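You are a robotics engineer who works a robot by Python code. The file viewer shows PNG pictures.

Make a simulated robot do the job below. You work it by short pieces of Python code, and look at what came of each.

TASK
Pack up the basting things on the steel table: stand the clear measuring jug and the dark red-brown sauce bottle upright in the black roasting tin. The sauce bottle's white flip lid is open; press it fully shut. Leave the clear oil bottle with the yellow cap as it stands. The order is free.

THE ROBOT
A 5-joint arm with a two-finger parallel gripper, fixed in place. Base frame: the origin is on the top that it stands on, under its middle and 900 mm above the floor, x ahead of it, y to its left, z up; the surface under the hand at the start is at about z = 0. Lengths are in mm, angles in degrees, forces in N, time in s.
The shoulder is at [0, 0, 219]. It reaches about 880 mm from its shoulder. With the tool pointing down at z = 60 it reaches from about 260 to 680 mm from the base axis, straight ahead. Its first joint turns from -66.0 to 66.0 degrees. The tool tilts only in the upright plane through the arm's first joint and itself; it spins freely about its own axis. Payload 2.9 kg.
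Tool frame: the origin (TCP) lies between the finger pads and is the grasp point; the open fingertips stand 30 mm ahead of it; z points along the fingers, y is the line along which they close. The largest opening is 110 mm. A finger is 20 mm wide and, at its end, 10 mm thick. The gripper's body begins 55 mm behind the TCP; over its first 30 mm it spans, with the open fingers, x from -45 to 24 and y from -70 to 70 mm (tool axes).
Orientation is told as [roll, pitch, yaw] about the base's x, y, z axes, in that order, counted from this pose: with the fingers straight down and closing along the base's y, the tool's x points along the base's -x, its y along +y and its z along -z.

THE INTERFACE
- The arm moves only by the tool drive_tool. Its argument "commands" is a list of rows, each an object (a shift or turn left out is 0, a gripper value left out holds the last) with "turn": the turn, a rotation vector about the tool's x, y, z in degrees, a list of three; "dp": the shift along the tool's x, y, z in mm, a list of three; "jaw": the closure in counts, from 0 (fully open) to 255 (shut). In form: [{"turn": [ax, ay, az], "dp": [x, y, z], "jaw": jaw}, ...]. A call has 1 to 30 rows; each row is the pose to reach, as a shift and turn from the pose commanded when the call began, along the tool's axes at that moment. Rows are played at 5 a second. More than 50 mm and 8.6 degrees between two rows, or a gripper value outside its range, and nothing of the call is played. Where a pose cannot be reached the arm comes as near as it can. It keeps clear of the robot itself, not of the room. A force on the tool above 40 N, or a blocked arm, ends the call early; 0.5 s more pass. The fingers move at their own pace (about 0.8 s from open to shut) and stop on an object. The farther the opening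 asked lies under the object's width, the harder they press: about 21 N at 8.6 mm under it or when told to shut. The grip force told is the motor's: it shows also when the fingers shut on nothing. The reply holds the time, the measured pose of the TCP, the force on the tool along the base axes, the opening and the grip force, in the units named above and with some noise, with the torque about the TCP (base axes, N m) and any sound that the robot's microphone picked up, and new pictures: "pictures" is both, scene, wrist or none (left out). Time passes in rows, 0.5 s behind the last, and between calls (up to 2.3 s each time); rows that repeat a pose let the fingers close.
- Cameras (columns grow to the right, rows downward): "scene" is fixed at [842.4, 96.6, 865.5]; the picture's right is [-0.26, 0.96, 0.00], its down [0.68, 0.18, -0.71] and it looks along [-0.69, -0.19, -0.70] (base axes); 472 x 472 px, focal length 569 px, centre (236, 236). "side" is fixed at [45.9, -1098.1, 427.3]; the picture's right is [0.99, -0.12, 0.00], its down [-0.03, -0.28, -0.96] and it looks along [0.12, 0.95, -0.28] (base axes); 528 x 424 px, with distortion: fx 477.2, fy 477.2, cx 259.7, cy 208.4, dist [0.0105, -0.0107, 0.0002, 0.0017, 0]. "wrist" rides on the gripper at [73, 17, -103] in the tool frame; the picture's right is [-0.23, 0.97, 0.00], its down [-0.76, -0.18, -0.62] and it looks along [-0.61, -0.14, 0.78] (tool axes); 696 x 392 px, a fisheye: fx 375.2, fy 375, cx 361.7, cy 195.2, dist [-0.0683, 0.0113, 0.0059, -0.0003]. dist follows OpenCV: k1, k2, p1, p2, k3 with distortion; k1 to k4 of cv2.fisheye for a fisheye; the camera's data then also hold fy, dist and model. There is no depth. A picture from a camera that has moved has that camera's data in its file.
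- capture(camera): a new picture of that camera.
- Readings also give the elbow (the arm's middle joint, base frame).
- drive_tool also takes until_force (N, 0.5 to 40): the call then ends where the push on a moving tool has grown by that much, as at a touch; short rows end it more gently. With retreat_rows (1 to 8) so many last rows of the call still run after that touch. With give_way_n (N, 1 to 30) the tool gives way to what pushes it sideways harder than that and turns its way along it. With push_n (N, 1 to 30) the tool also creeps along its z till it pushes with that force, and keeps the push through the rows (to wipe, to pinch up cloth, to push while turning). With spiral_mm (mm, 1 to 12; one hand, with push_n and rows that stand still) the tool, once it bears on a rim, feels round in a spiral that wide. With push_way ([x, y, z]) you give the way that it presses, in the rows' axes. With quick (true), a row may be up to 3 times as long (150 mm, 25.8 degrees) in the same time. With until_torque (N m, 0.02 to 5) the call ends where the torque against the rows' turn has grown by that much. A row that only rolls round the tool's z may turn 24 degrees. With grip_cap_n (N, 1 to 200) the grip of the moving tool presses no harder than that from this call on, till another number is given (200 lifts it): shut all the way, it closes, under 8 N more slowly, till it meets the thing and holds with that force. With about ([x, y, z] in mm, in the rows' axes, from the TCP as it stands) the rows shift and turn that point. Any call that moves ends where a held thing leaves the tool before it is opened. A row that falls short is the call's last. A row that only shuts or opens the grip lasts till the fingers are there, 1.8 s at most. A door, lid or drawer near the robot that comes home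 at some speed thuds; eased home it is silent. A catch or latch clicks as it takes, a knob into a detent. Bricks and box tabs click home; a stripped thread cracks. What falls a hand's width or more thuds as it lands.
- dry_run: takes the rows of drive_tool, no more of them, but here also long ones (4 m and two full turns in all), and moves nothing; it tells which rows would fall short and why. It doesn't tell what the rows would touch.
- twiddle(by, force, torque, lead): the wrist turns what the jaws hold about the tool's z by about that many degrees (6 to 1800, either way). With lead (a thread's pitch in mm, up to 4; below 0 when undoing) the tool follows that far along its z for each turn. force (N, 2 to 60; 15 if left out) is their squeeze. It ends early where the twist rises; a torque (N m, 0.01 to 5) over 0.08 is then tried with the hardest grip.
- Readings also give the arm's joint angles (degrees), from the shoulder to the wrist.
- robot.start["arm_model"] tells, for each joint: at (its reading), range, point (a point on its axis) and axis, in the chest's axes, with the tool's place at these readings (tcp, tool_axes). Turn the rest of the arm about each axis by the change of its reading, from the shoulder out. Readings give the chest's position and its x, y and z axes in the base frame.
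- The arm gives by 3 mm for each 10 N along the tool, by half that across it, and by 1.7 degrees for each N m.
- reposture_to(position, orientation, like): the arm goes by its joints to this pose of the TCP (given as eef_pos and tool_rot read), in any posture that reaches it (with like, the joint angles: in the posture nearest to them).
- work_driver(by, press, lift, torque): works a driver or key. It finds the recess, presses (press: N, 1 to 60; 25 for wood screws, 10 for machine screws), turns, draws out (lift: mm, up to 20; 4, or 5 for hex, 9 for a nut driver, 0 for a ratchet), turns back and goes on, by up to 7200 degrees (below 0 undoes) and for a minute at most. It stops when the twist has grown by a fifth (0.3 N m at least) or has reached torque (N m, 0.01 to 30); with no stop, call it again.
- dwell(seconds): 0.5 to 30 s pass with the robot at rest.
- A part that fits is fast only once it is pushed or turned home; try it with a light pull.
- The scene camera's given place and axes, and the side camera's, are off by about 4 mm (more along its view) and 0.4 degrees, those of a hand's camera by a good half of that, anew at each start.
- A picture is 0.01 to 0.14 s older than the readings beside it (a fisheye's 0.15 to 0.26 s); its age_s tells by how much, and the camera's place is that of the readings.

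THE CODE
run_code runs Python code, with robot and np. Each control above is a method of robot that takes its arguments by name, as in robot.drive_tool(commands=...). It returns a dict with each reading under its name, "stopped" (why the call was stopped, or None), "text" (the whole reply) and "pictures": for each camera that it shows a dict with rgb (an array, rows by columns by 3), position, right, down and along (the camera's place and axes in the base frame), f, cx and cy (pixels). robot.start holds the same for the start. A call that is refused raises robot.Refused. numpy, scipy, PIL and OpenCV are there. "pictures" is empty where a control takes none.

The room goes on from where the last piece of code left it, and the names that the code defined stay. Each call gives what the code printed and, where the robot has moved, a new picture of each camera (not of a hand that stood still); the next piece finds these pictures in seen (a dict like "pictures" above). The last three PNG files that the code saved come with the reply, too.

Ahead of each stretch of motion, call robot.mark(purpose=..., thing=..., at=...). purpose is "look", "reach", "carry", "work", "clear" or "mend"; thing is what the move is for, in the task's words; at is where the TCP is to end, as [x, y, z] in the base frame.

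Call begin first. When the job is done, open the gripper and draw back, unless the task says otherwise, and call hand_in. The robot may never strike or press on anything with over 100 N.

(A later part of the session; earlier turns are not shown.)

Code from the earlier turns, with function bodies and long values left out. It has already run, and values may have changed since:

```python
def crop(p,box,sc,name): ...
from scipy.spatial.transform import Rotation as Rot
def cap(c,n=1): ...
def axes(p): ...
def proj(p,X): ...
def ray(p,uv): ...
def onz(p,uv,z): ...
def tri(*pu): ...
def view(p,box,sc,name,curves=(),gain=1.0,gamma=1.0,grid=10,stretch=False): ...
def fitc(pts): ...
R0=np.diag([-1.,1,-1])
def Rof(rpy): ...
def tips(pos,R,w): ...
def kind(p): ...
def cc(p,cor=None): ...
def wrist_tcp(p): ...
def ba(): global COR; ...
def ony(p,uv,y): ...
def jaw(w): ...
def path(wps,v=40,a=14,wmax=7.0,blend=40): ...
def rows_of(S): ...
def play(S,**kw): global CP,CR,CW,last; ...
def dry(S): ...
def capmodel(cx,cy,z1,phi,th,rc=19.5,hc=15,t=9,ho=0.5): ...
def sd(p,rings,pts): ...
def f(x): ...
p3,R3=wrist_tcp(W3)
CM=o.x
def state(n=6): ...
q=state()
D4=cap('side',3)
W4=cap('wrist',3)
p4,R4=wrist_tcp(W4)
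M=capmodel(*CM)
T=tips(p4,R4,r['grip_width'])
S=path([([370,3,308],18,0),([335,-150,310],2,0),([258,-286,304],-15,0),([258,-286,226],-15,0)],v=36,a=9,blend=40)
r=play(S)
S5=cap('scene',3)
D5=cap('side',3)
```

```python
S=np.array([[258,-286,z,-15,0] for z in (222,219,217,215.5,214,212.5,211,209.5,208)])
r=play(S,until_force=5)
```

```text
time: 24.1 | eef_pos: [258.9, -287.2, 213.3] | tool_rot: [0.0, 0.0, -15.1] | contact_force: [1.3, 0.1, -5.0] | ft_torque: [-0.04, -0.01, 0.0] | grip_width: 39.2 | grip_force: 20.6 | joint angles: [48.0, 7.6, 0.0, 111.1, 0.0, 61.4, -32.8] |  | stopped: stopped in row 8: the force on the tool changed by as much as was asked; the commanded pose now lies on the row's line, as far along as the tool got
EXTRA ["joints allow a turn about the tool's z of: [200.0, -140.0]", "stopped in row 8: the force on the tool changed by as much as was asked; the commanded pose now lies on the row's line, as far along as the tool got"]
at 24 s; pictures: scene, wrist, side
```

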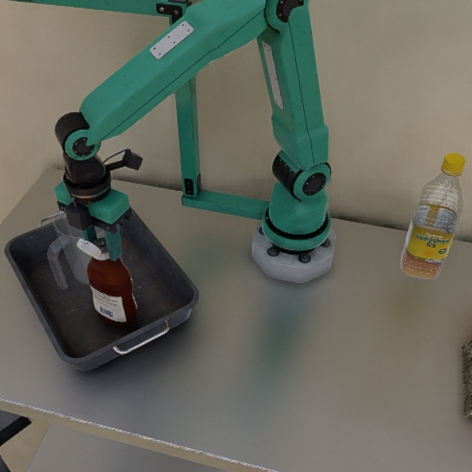

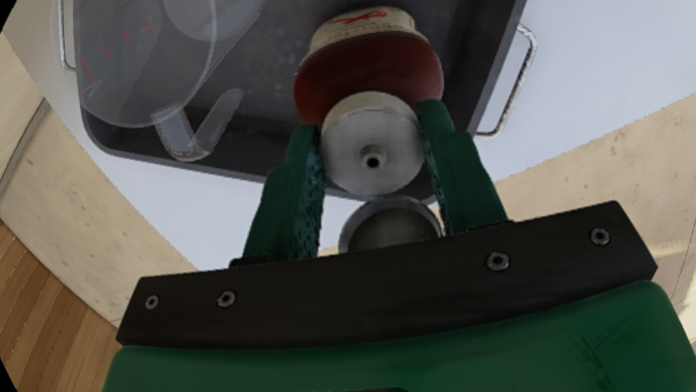

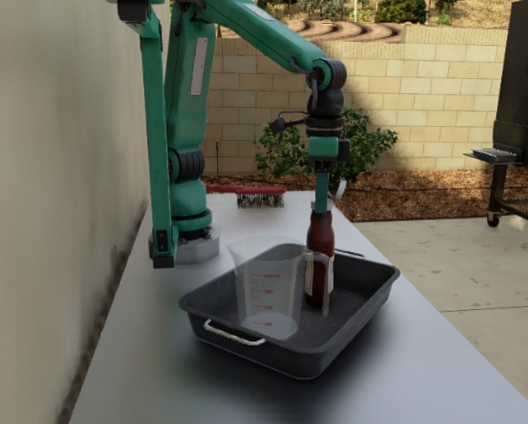

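```python
CP=np.array([258,-286,213.]);CR=Rof([0,0,-15])
U=np.array([np.cos(np.radians(-15)),np.sin(np.radians(-15)),0]); K=np.array([0,0,1.]); V=np.cross(K,U)
C=np.array([258.8,-286.5,198.2])
def at(u,h,v=0): return C+U*u+V*v+K*(h+30)   # TCP for fingertip centre at u, h over the cap's top
robot.mark(purpose='clear',thing='sauce bottle',at=CP.tolist())
r=play(np.array([np.r_[CP,-15,60]]))
W6=cap('wrist',2)
robot.mark(purpose='reach',thing="sauce bottle's white flip lid",at=at(62,24).round().tolist())
S=path([(at(62,24),-15,60)],v=24,a=14)
S=np.vstack([S,np.r_[S[-1][:4],0]]); print(S)
r=play(S)
S7=cap('scene',3);D7=cap('side',3);W7=cap('wrist',3); p7,R7=wrist_tcp(W7); print(p7)
M=capmodel(*C,-15,110.7,19.3,15,9.5,.1);T=tips(np.array(r['eef_pos']),R7,r['grip_width'])
view(cc(W7),(240,0,500,260),4,'a.png',M,grid=20)
view(cc(D7),(295,150,385,230),10,'b.png',M+T)
view(cc(S7),(45,200,145,290),9,'c.png',M+T)
```

```text
time: 25.1 | eef_pos: [258.9, -287.3, 213.4] | tool_rot: [0.0, 0.0, -15.1] | contact_force: [-1.1, -0.2, 0.4] | mean force: [0.05, 0.04, -1.41] | ft_torque: [0.0, -0.03, -0.02] | grip_width: 60.1 | grip_force: 0.1 | joint angles: [48.0, 7.6, 0.0, 111.1, 0.0, 61.4, -32.8] |  | stopped: None
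EXTRA ['mean force: [0.05, 0.04, -1.41]', "joints allow a turn about the tool's z of: [200.0, -140.0]"]
[[ 263.31 -287.45  216.43  -15.     60.  ]
 [ 279.24 -291.79  226.72  -15.     60.  ]
 [ 297.45 -296.76  238.48  -15.     60.  ]
 [ 313.38 -301.1   248.77  -15.     60.  ]
 [ 318.69 -302.55  252.2   -15.     60.  ]
 [ 318.69 -302.55  252.2   -15.      0.  ]]
time: 27.1 | eef_pos: [318.0, -303.1, 253.0] | tool_rot: [0.0, 0.1, -15.2] | contact_force: [0.5, 0.4, -0.9] | ft_torque: [-0.01, -0.01, -0.02] | grip_width: 0.0 | grip_force: 15.4 | joint angles: [43.6, 13.8, 0.0, 96.1, 0.0, 70.1, -28.4] |  | stopped: None
EXTRA ["joints allow a turn about the tool's z of: [200.0, -140.0]"]
[ 318.15 -301.84  252.91]
at 27 s; pictures: scene, wrist, side, a.png, b.png, c.png
```

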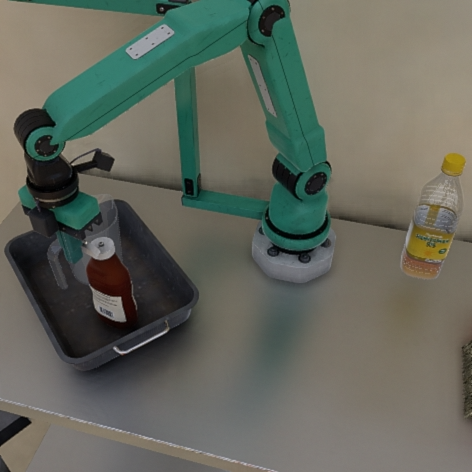

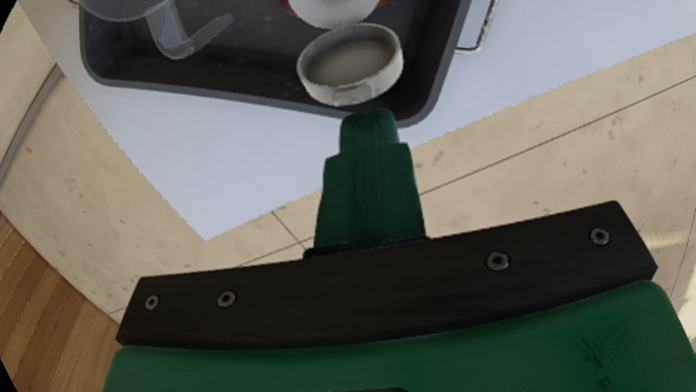

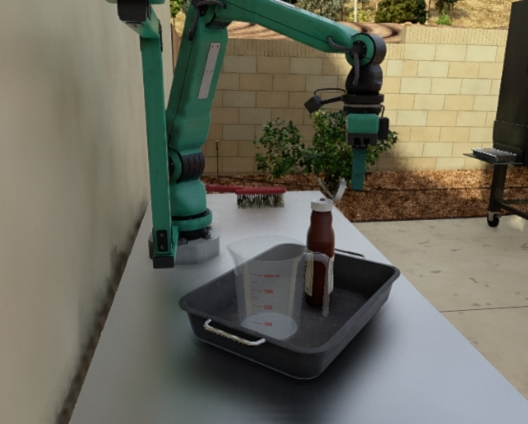

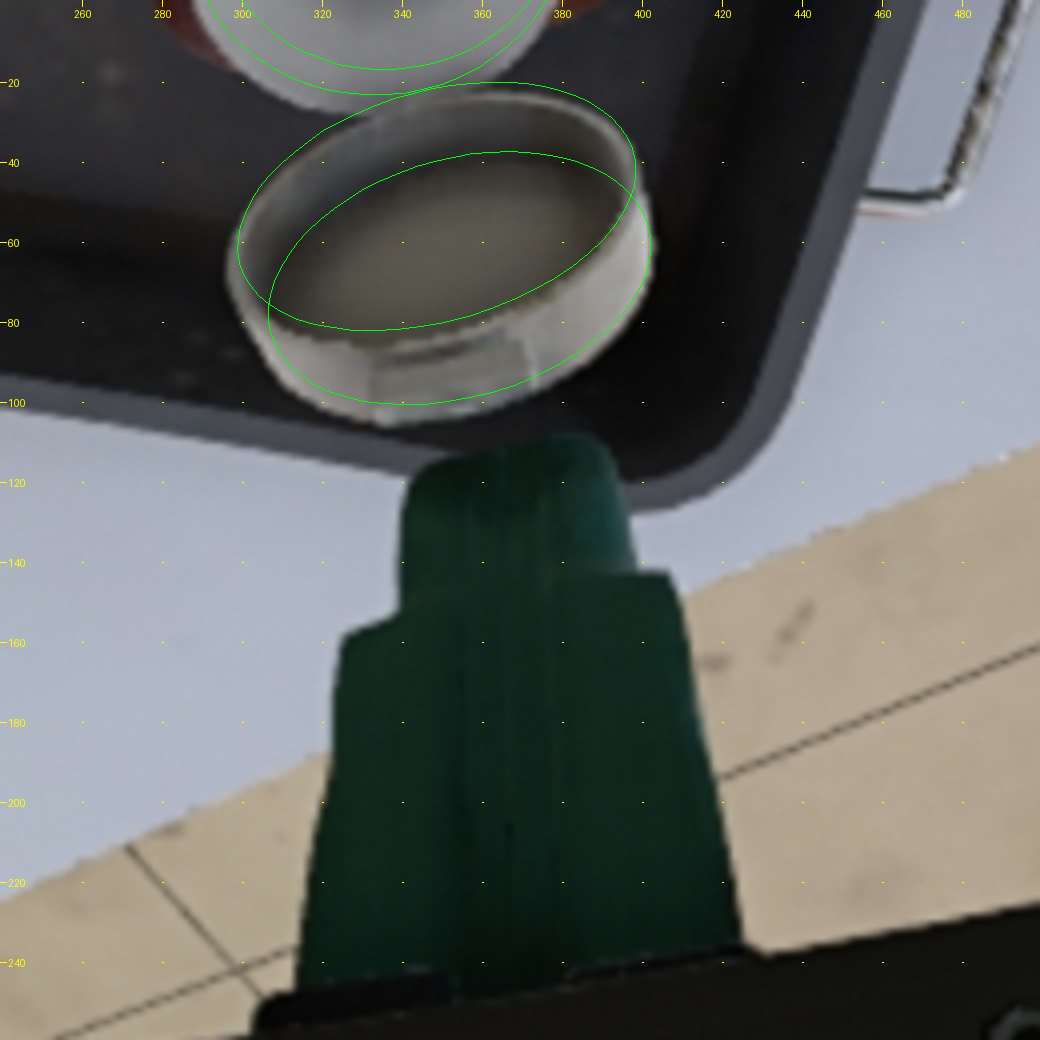

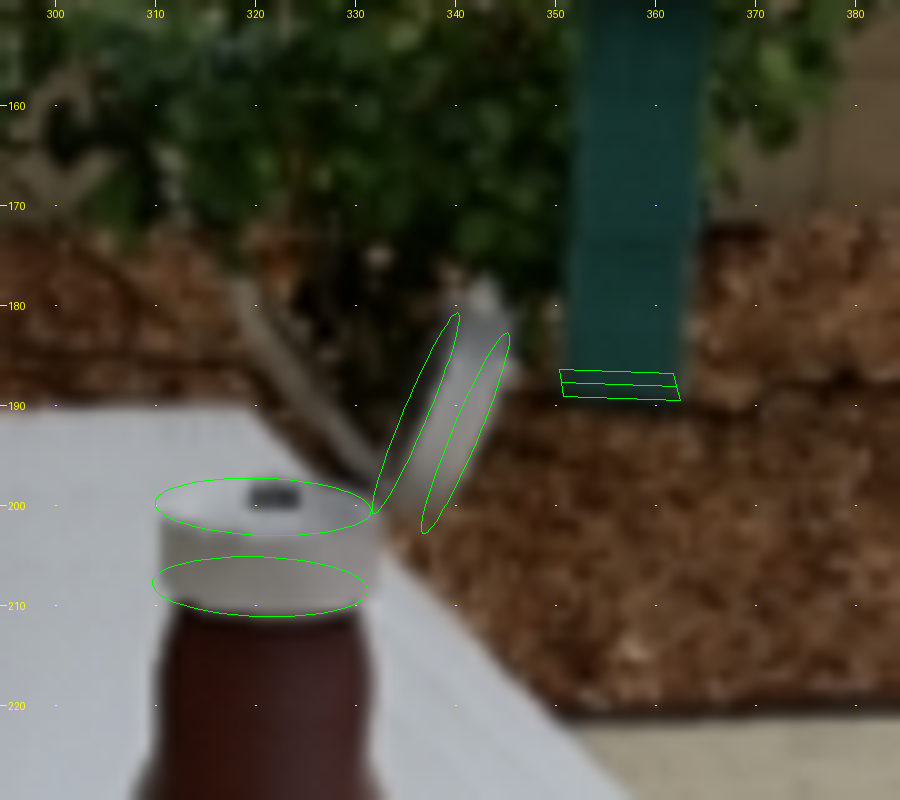

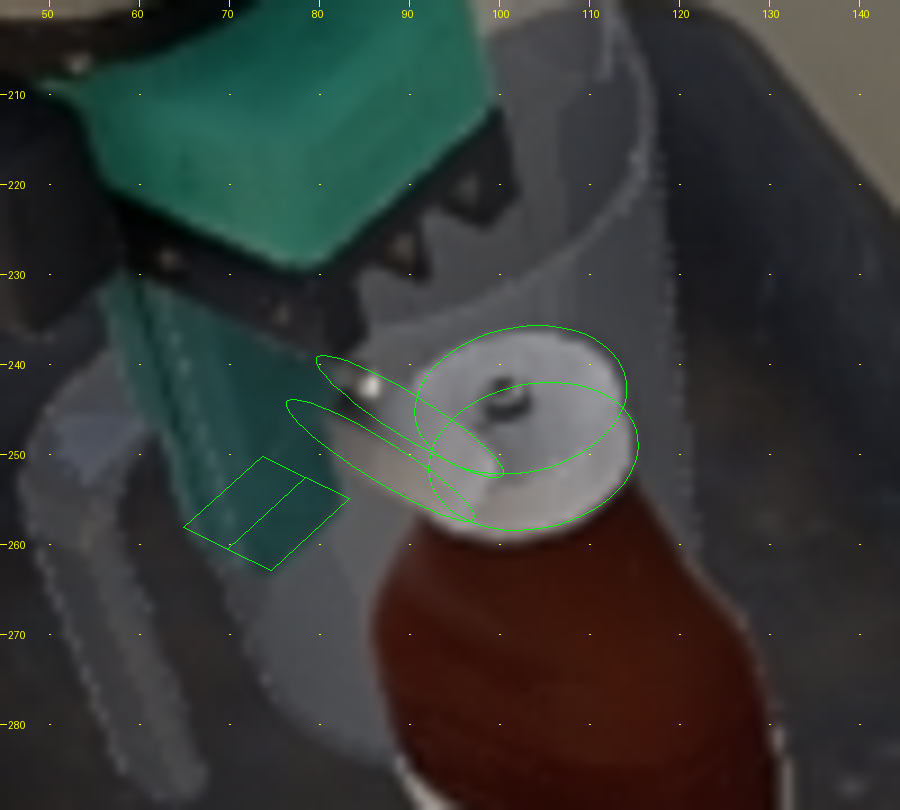

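```python
C=C+U*1.0-V*0.6
robot.mark(purpose='work',thing="sauce bottle's white flip lid",at=at(-1.5,9.5).round().tolist())
S=np.array([np.r_[at(u,h),-15,0] for u,h in((57,24),(52,24),(47,25),(42,26),(37,27),(32,27.5),(28,27.5))])
r=play(S)
def look():
    global S8,D8,W8
    S8=cap('scene',3);D8=cap('side',3);W8=cap('wrist',3); p8,R8=wrist_tcp(W8); print(p8,'u,v,h',(p8-C)@U,(p8-C)@V,(p8-C)[2]-30)
    M=capmodel(*C,-15,0,19.5,15,9.5,.1)
    view(cc(W8),(240,0,500,260),3,'a.png',M[:1],grid=20)
    view(cc(D8),(285,150,375,230),10,'b.png',M[1:2])
look()
```

```text
time: 29.1 | eef_pos: [288.1, -294.8, 256.9] | tool_rot: [0.0, 0.1, -15.2] | contact_force: [0.0, 0.1, 0.1] | ft_torque: [0.02, -0.02, 0.01] | grip_width: 0.0 | grip_force: 15.6 | joint angles: [45.7, 9.2, 0.0, 101.4, 0.0, 69.4, -30.6] |  | stopped: None
EXTRA ["joints allow a turn about the tool's z of: [200.0, -140.0]"]
[ 287.97 -294.04  256.89] u,v,h 29.129801359894582 0.8706122208528914 28.687316456925657
at 29 s; pictures: scene, wrist, side, a.png, b.png
```

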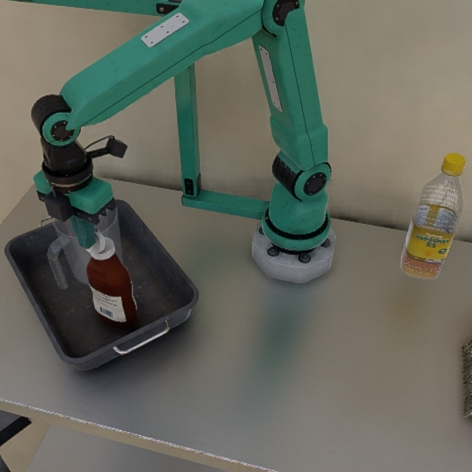

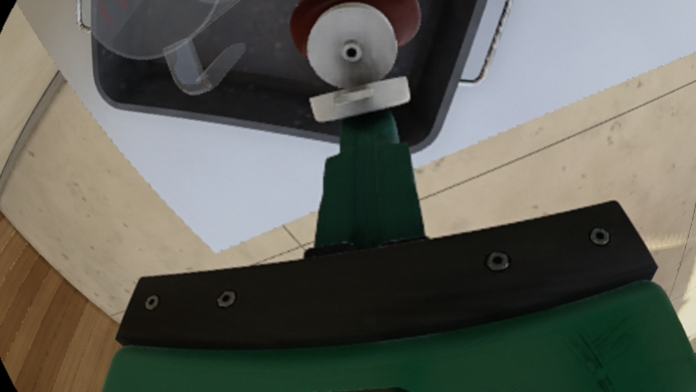

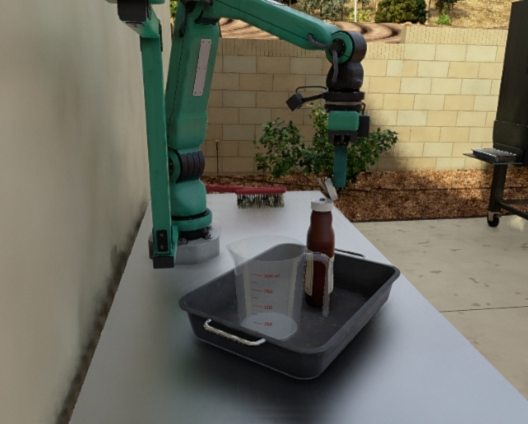

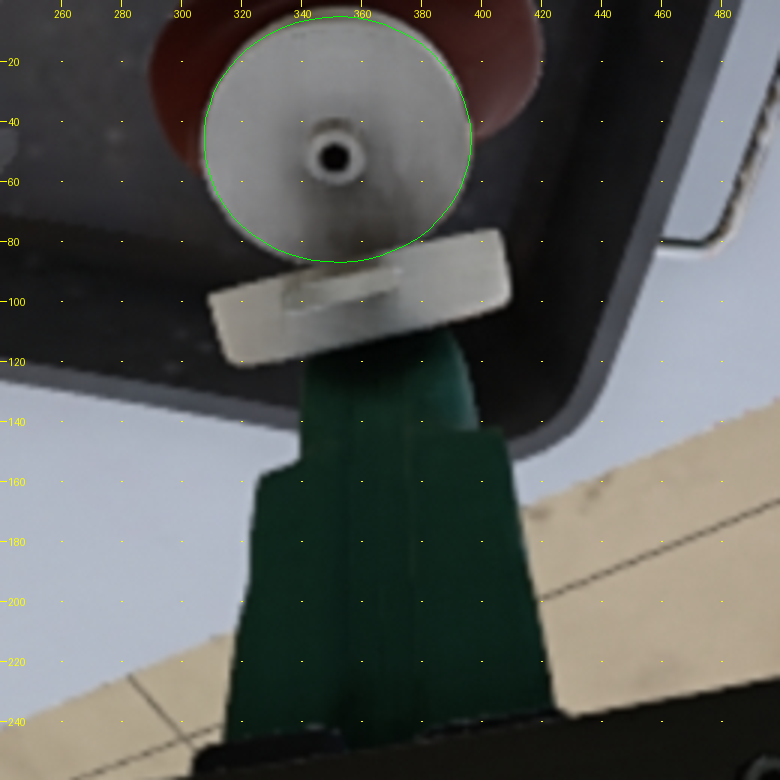

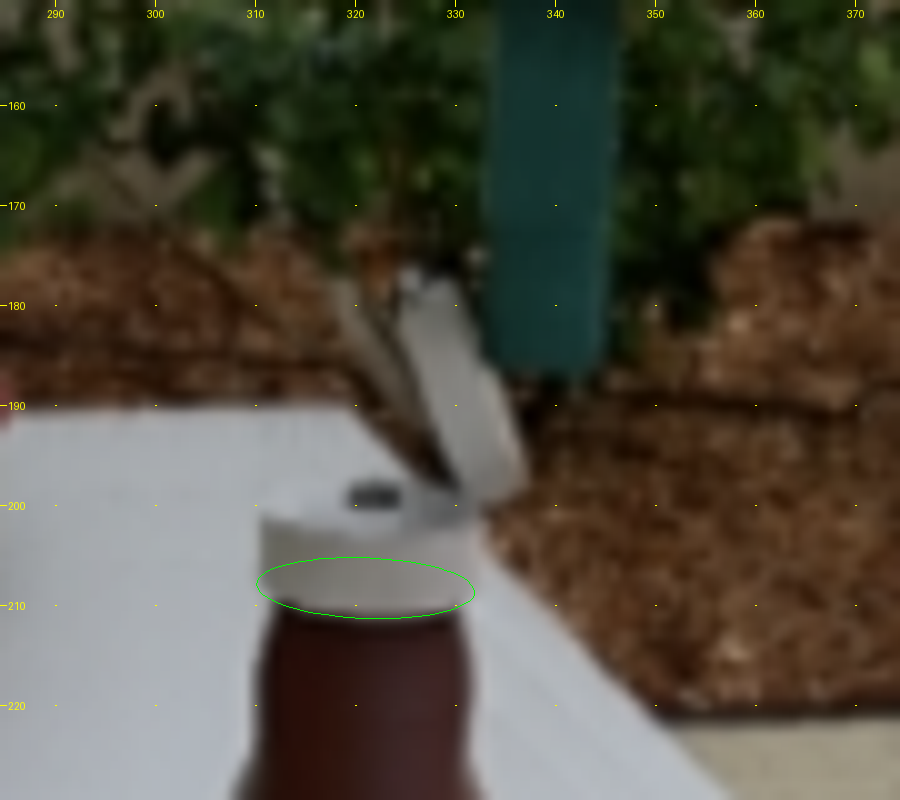

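```python
S=np.array([np.r_[at(u,h),-15,0] for u,h in((23,27.5),(18,27),(13.5,25),(9,22.5),(5,20),(1.5,17),(-1.5,14),(-3,11.5),(-3,9.5),(-3,7.5),(-3,5.5),(-3,4),(-3,2.5),(-3,1))])
r=play(S,until_force=20)
look()
```

```text
time: 32.8 | eef_pos: [256.7, -285.1, 239.7] | tool_rot: [0.1, 0.1, -15.2] | contact_force: [-0.5, -0.3, 1.3] | ft_torque: [0.0, 0.01, 0.0] | grip_width: 0.0 | grip_force: 15.5 | joint angles: [48.0, 5.8, 0.0, 108.6, 0.0, 65.7, -32.9] |  | stopped: stopped in row 14: the force on the tool changed by as much as was asked; the commanded pose now lies on the row's line, as far along as the tool got
EXTRA ["joints allow a turn about the tool's z of: [200.0, -130.0]", 'heard: click', "stopped in row 14: the force on the tool changed by as much as was asked; the commanded pose now lies on the row's line, as far along as the tool got"]
[ 257.7 -285.8  239.7] u,v,h -2.241607683595364 0.9945344761569322 11.497281093634854
at 33 s; pictures: scene, wrist, side, a.png, b.png
```

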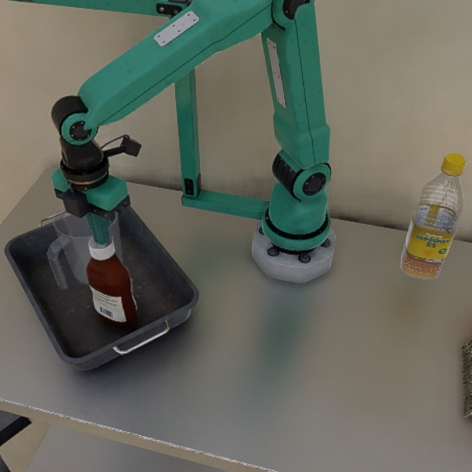

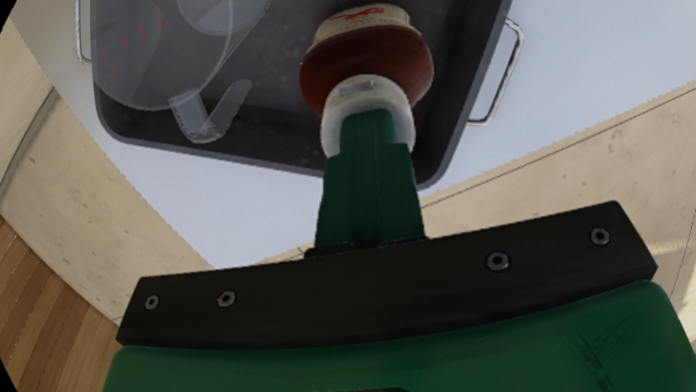

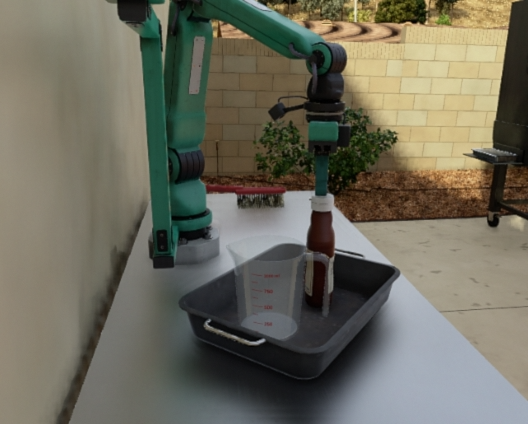

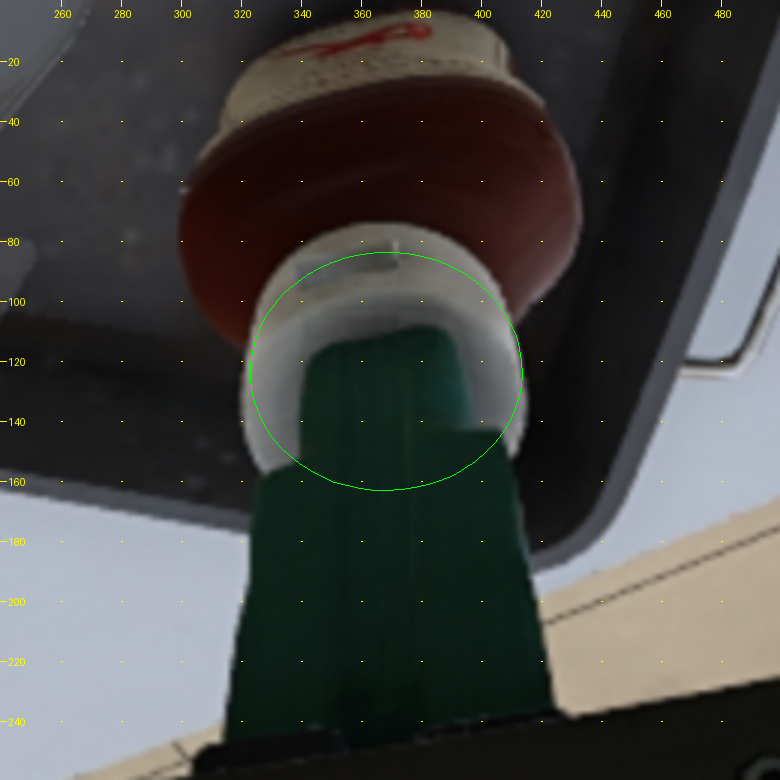

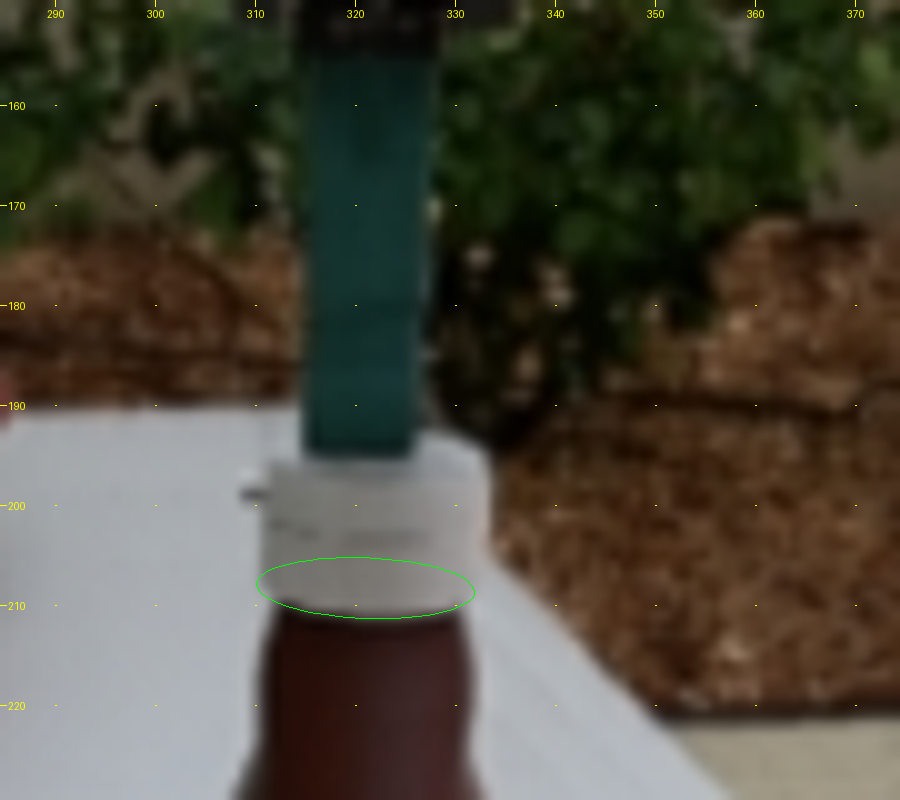

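```python
CR=Rof([0,0,-15])
end=CP+[0,0,110]
robot.mark(purpose='clear',thing='sauce bottle',at=end.round().tolist())
S=path([(CP+[0,0,20],-15,0),(end,-15,110)],v=30,a=12,blend=5)
r=play(S)
S9=cap('scene',4);D9=cap('side',4);W9=cap('wrist',4)
view(D9,(295,175,355,230),14,'a.png',grid=0)
view(D9,(170,150,410,390),4,'b.png',gamma=.75,grid=0)
view(S9,(0,165,215,385),4,'c.png',gamma=.75,grid=0)
```

```text
time: 34.6 | eef_pos: [256.7, -286.8, 348.5] | tool_rot: [0.0, -0.1, -15.2] | contact_force: [-0.2, -0.3, 0.1] | ft_torque: [-0.01, -0.01, -0.02] | grip_width: 109.8 | grip_force: 0.1 | joint angles: [48.1, 2.6, 0.0, 93.7, 0.0, 83.7, -32.9] |  | stopped: None
EXTRA ["joints allow a turn about the tool's z of: [200.0, -130.0]"]
at 35 s; pictures: scene, wrist, side, a.png, b.png, c.png
```

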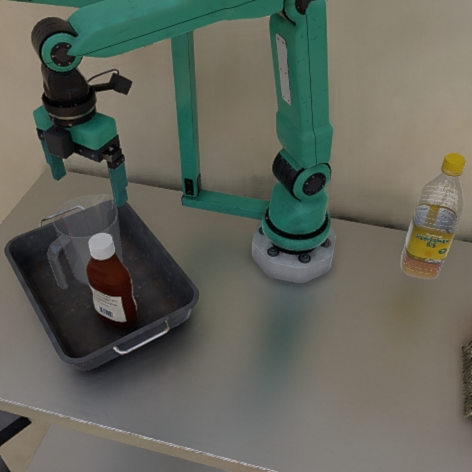

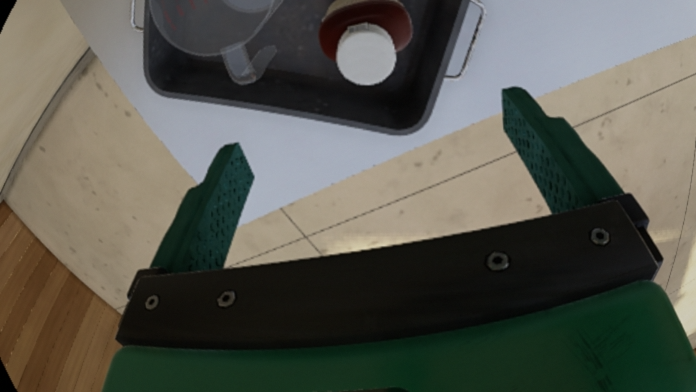

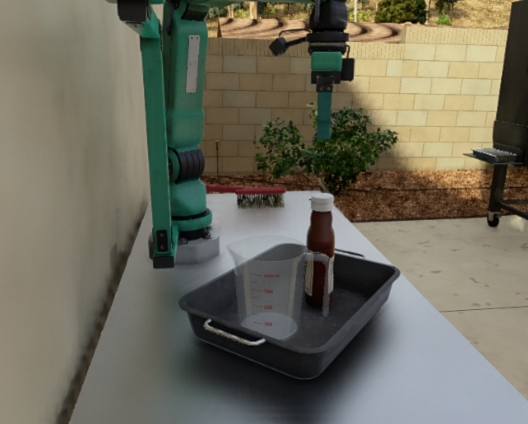

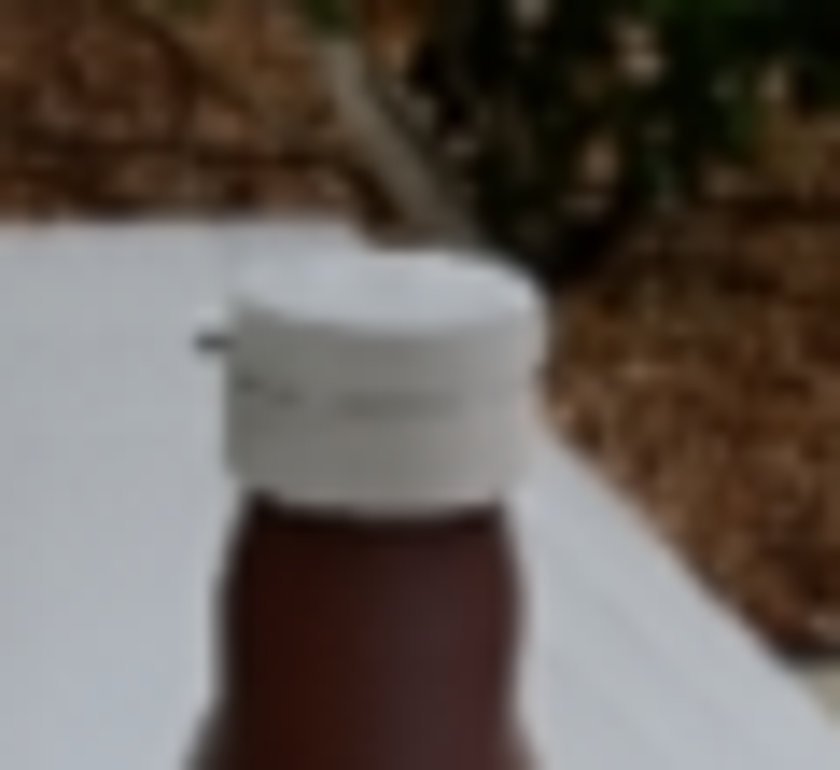

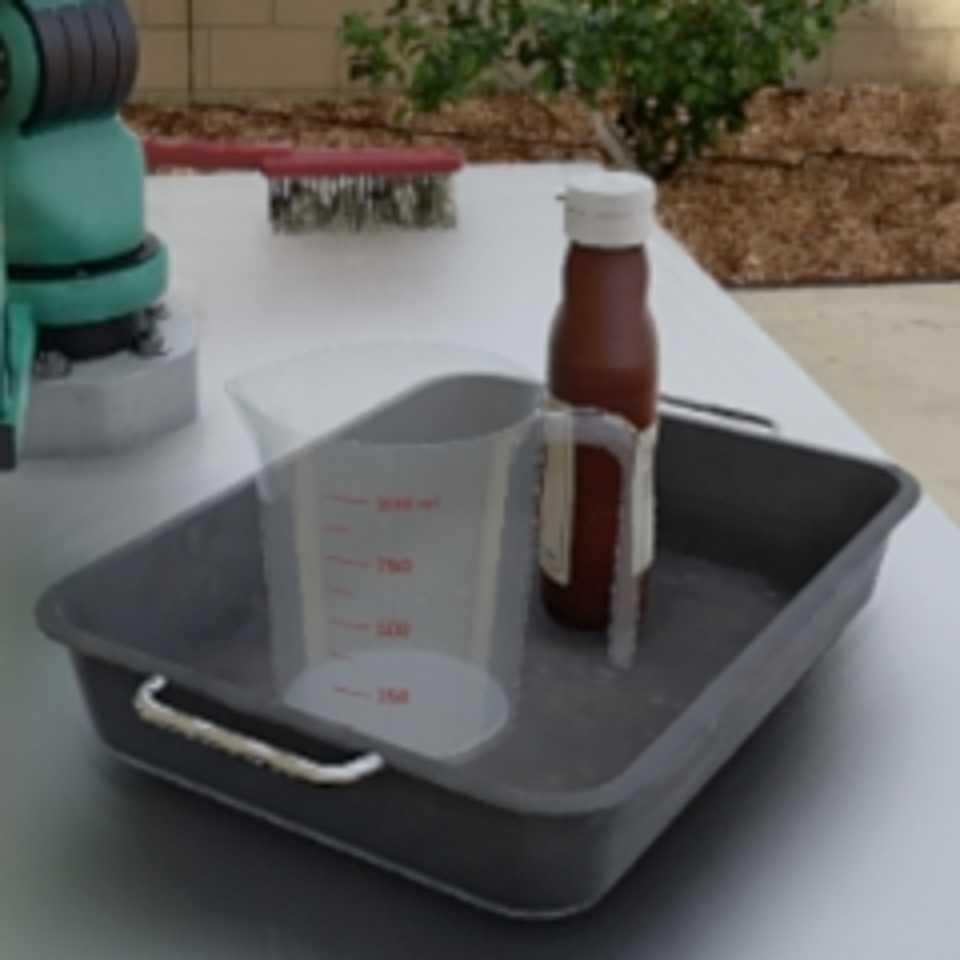

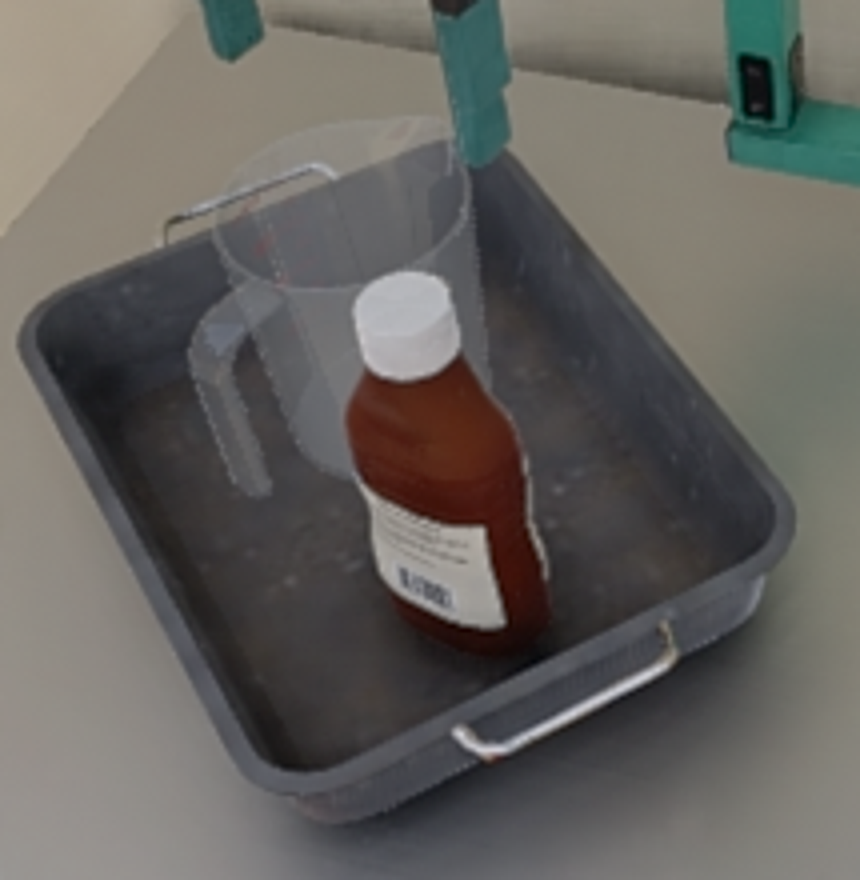

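Request:
hand_in()

```text
Handed in.
```

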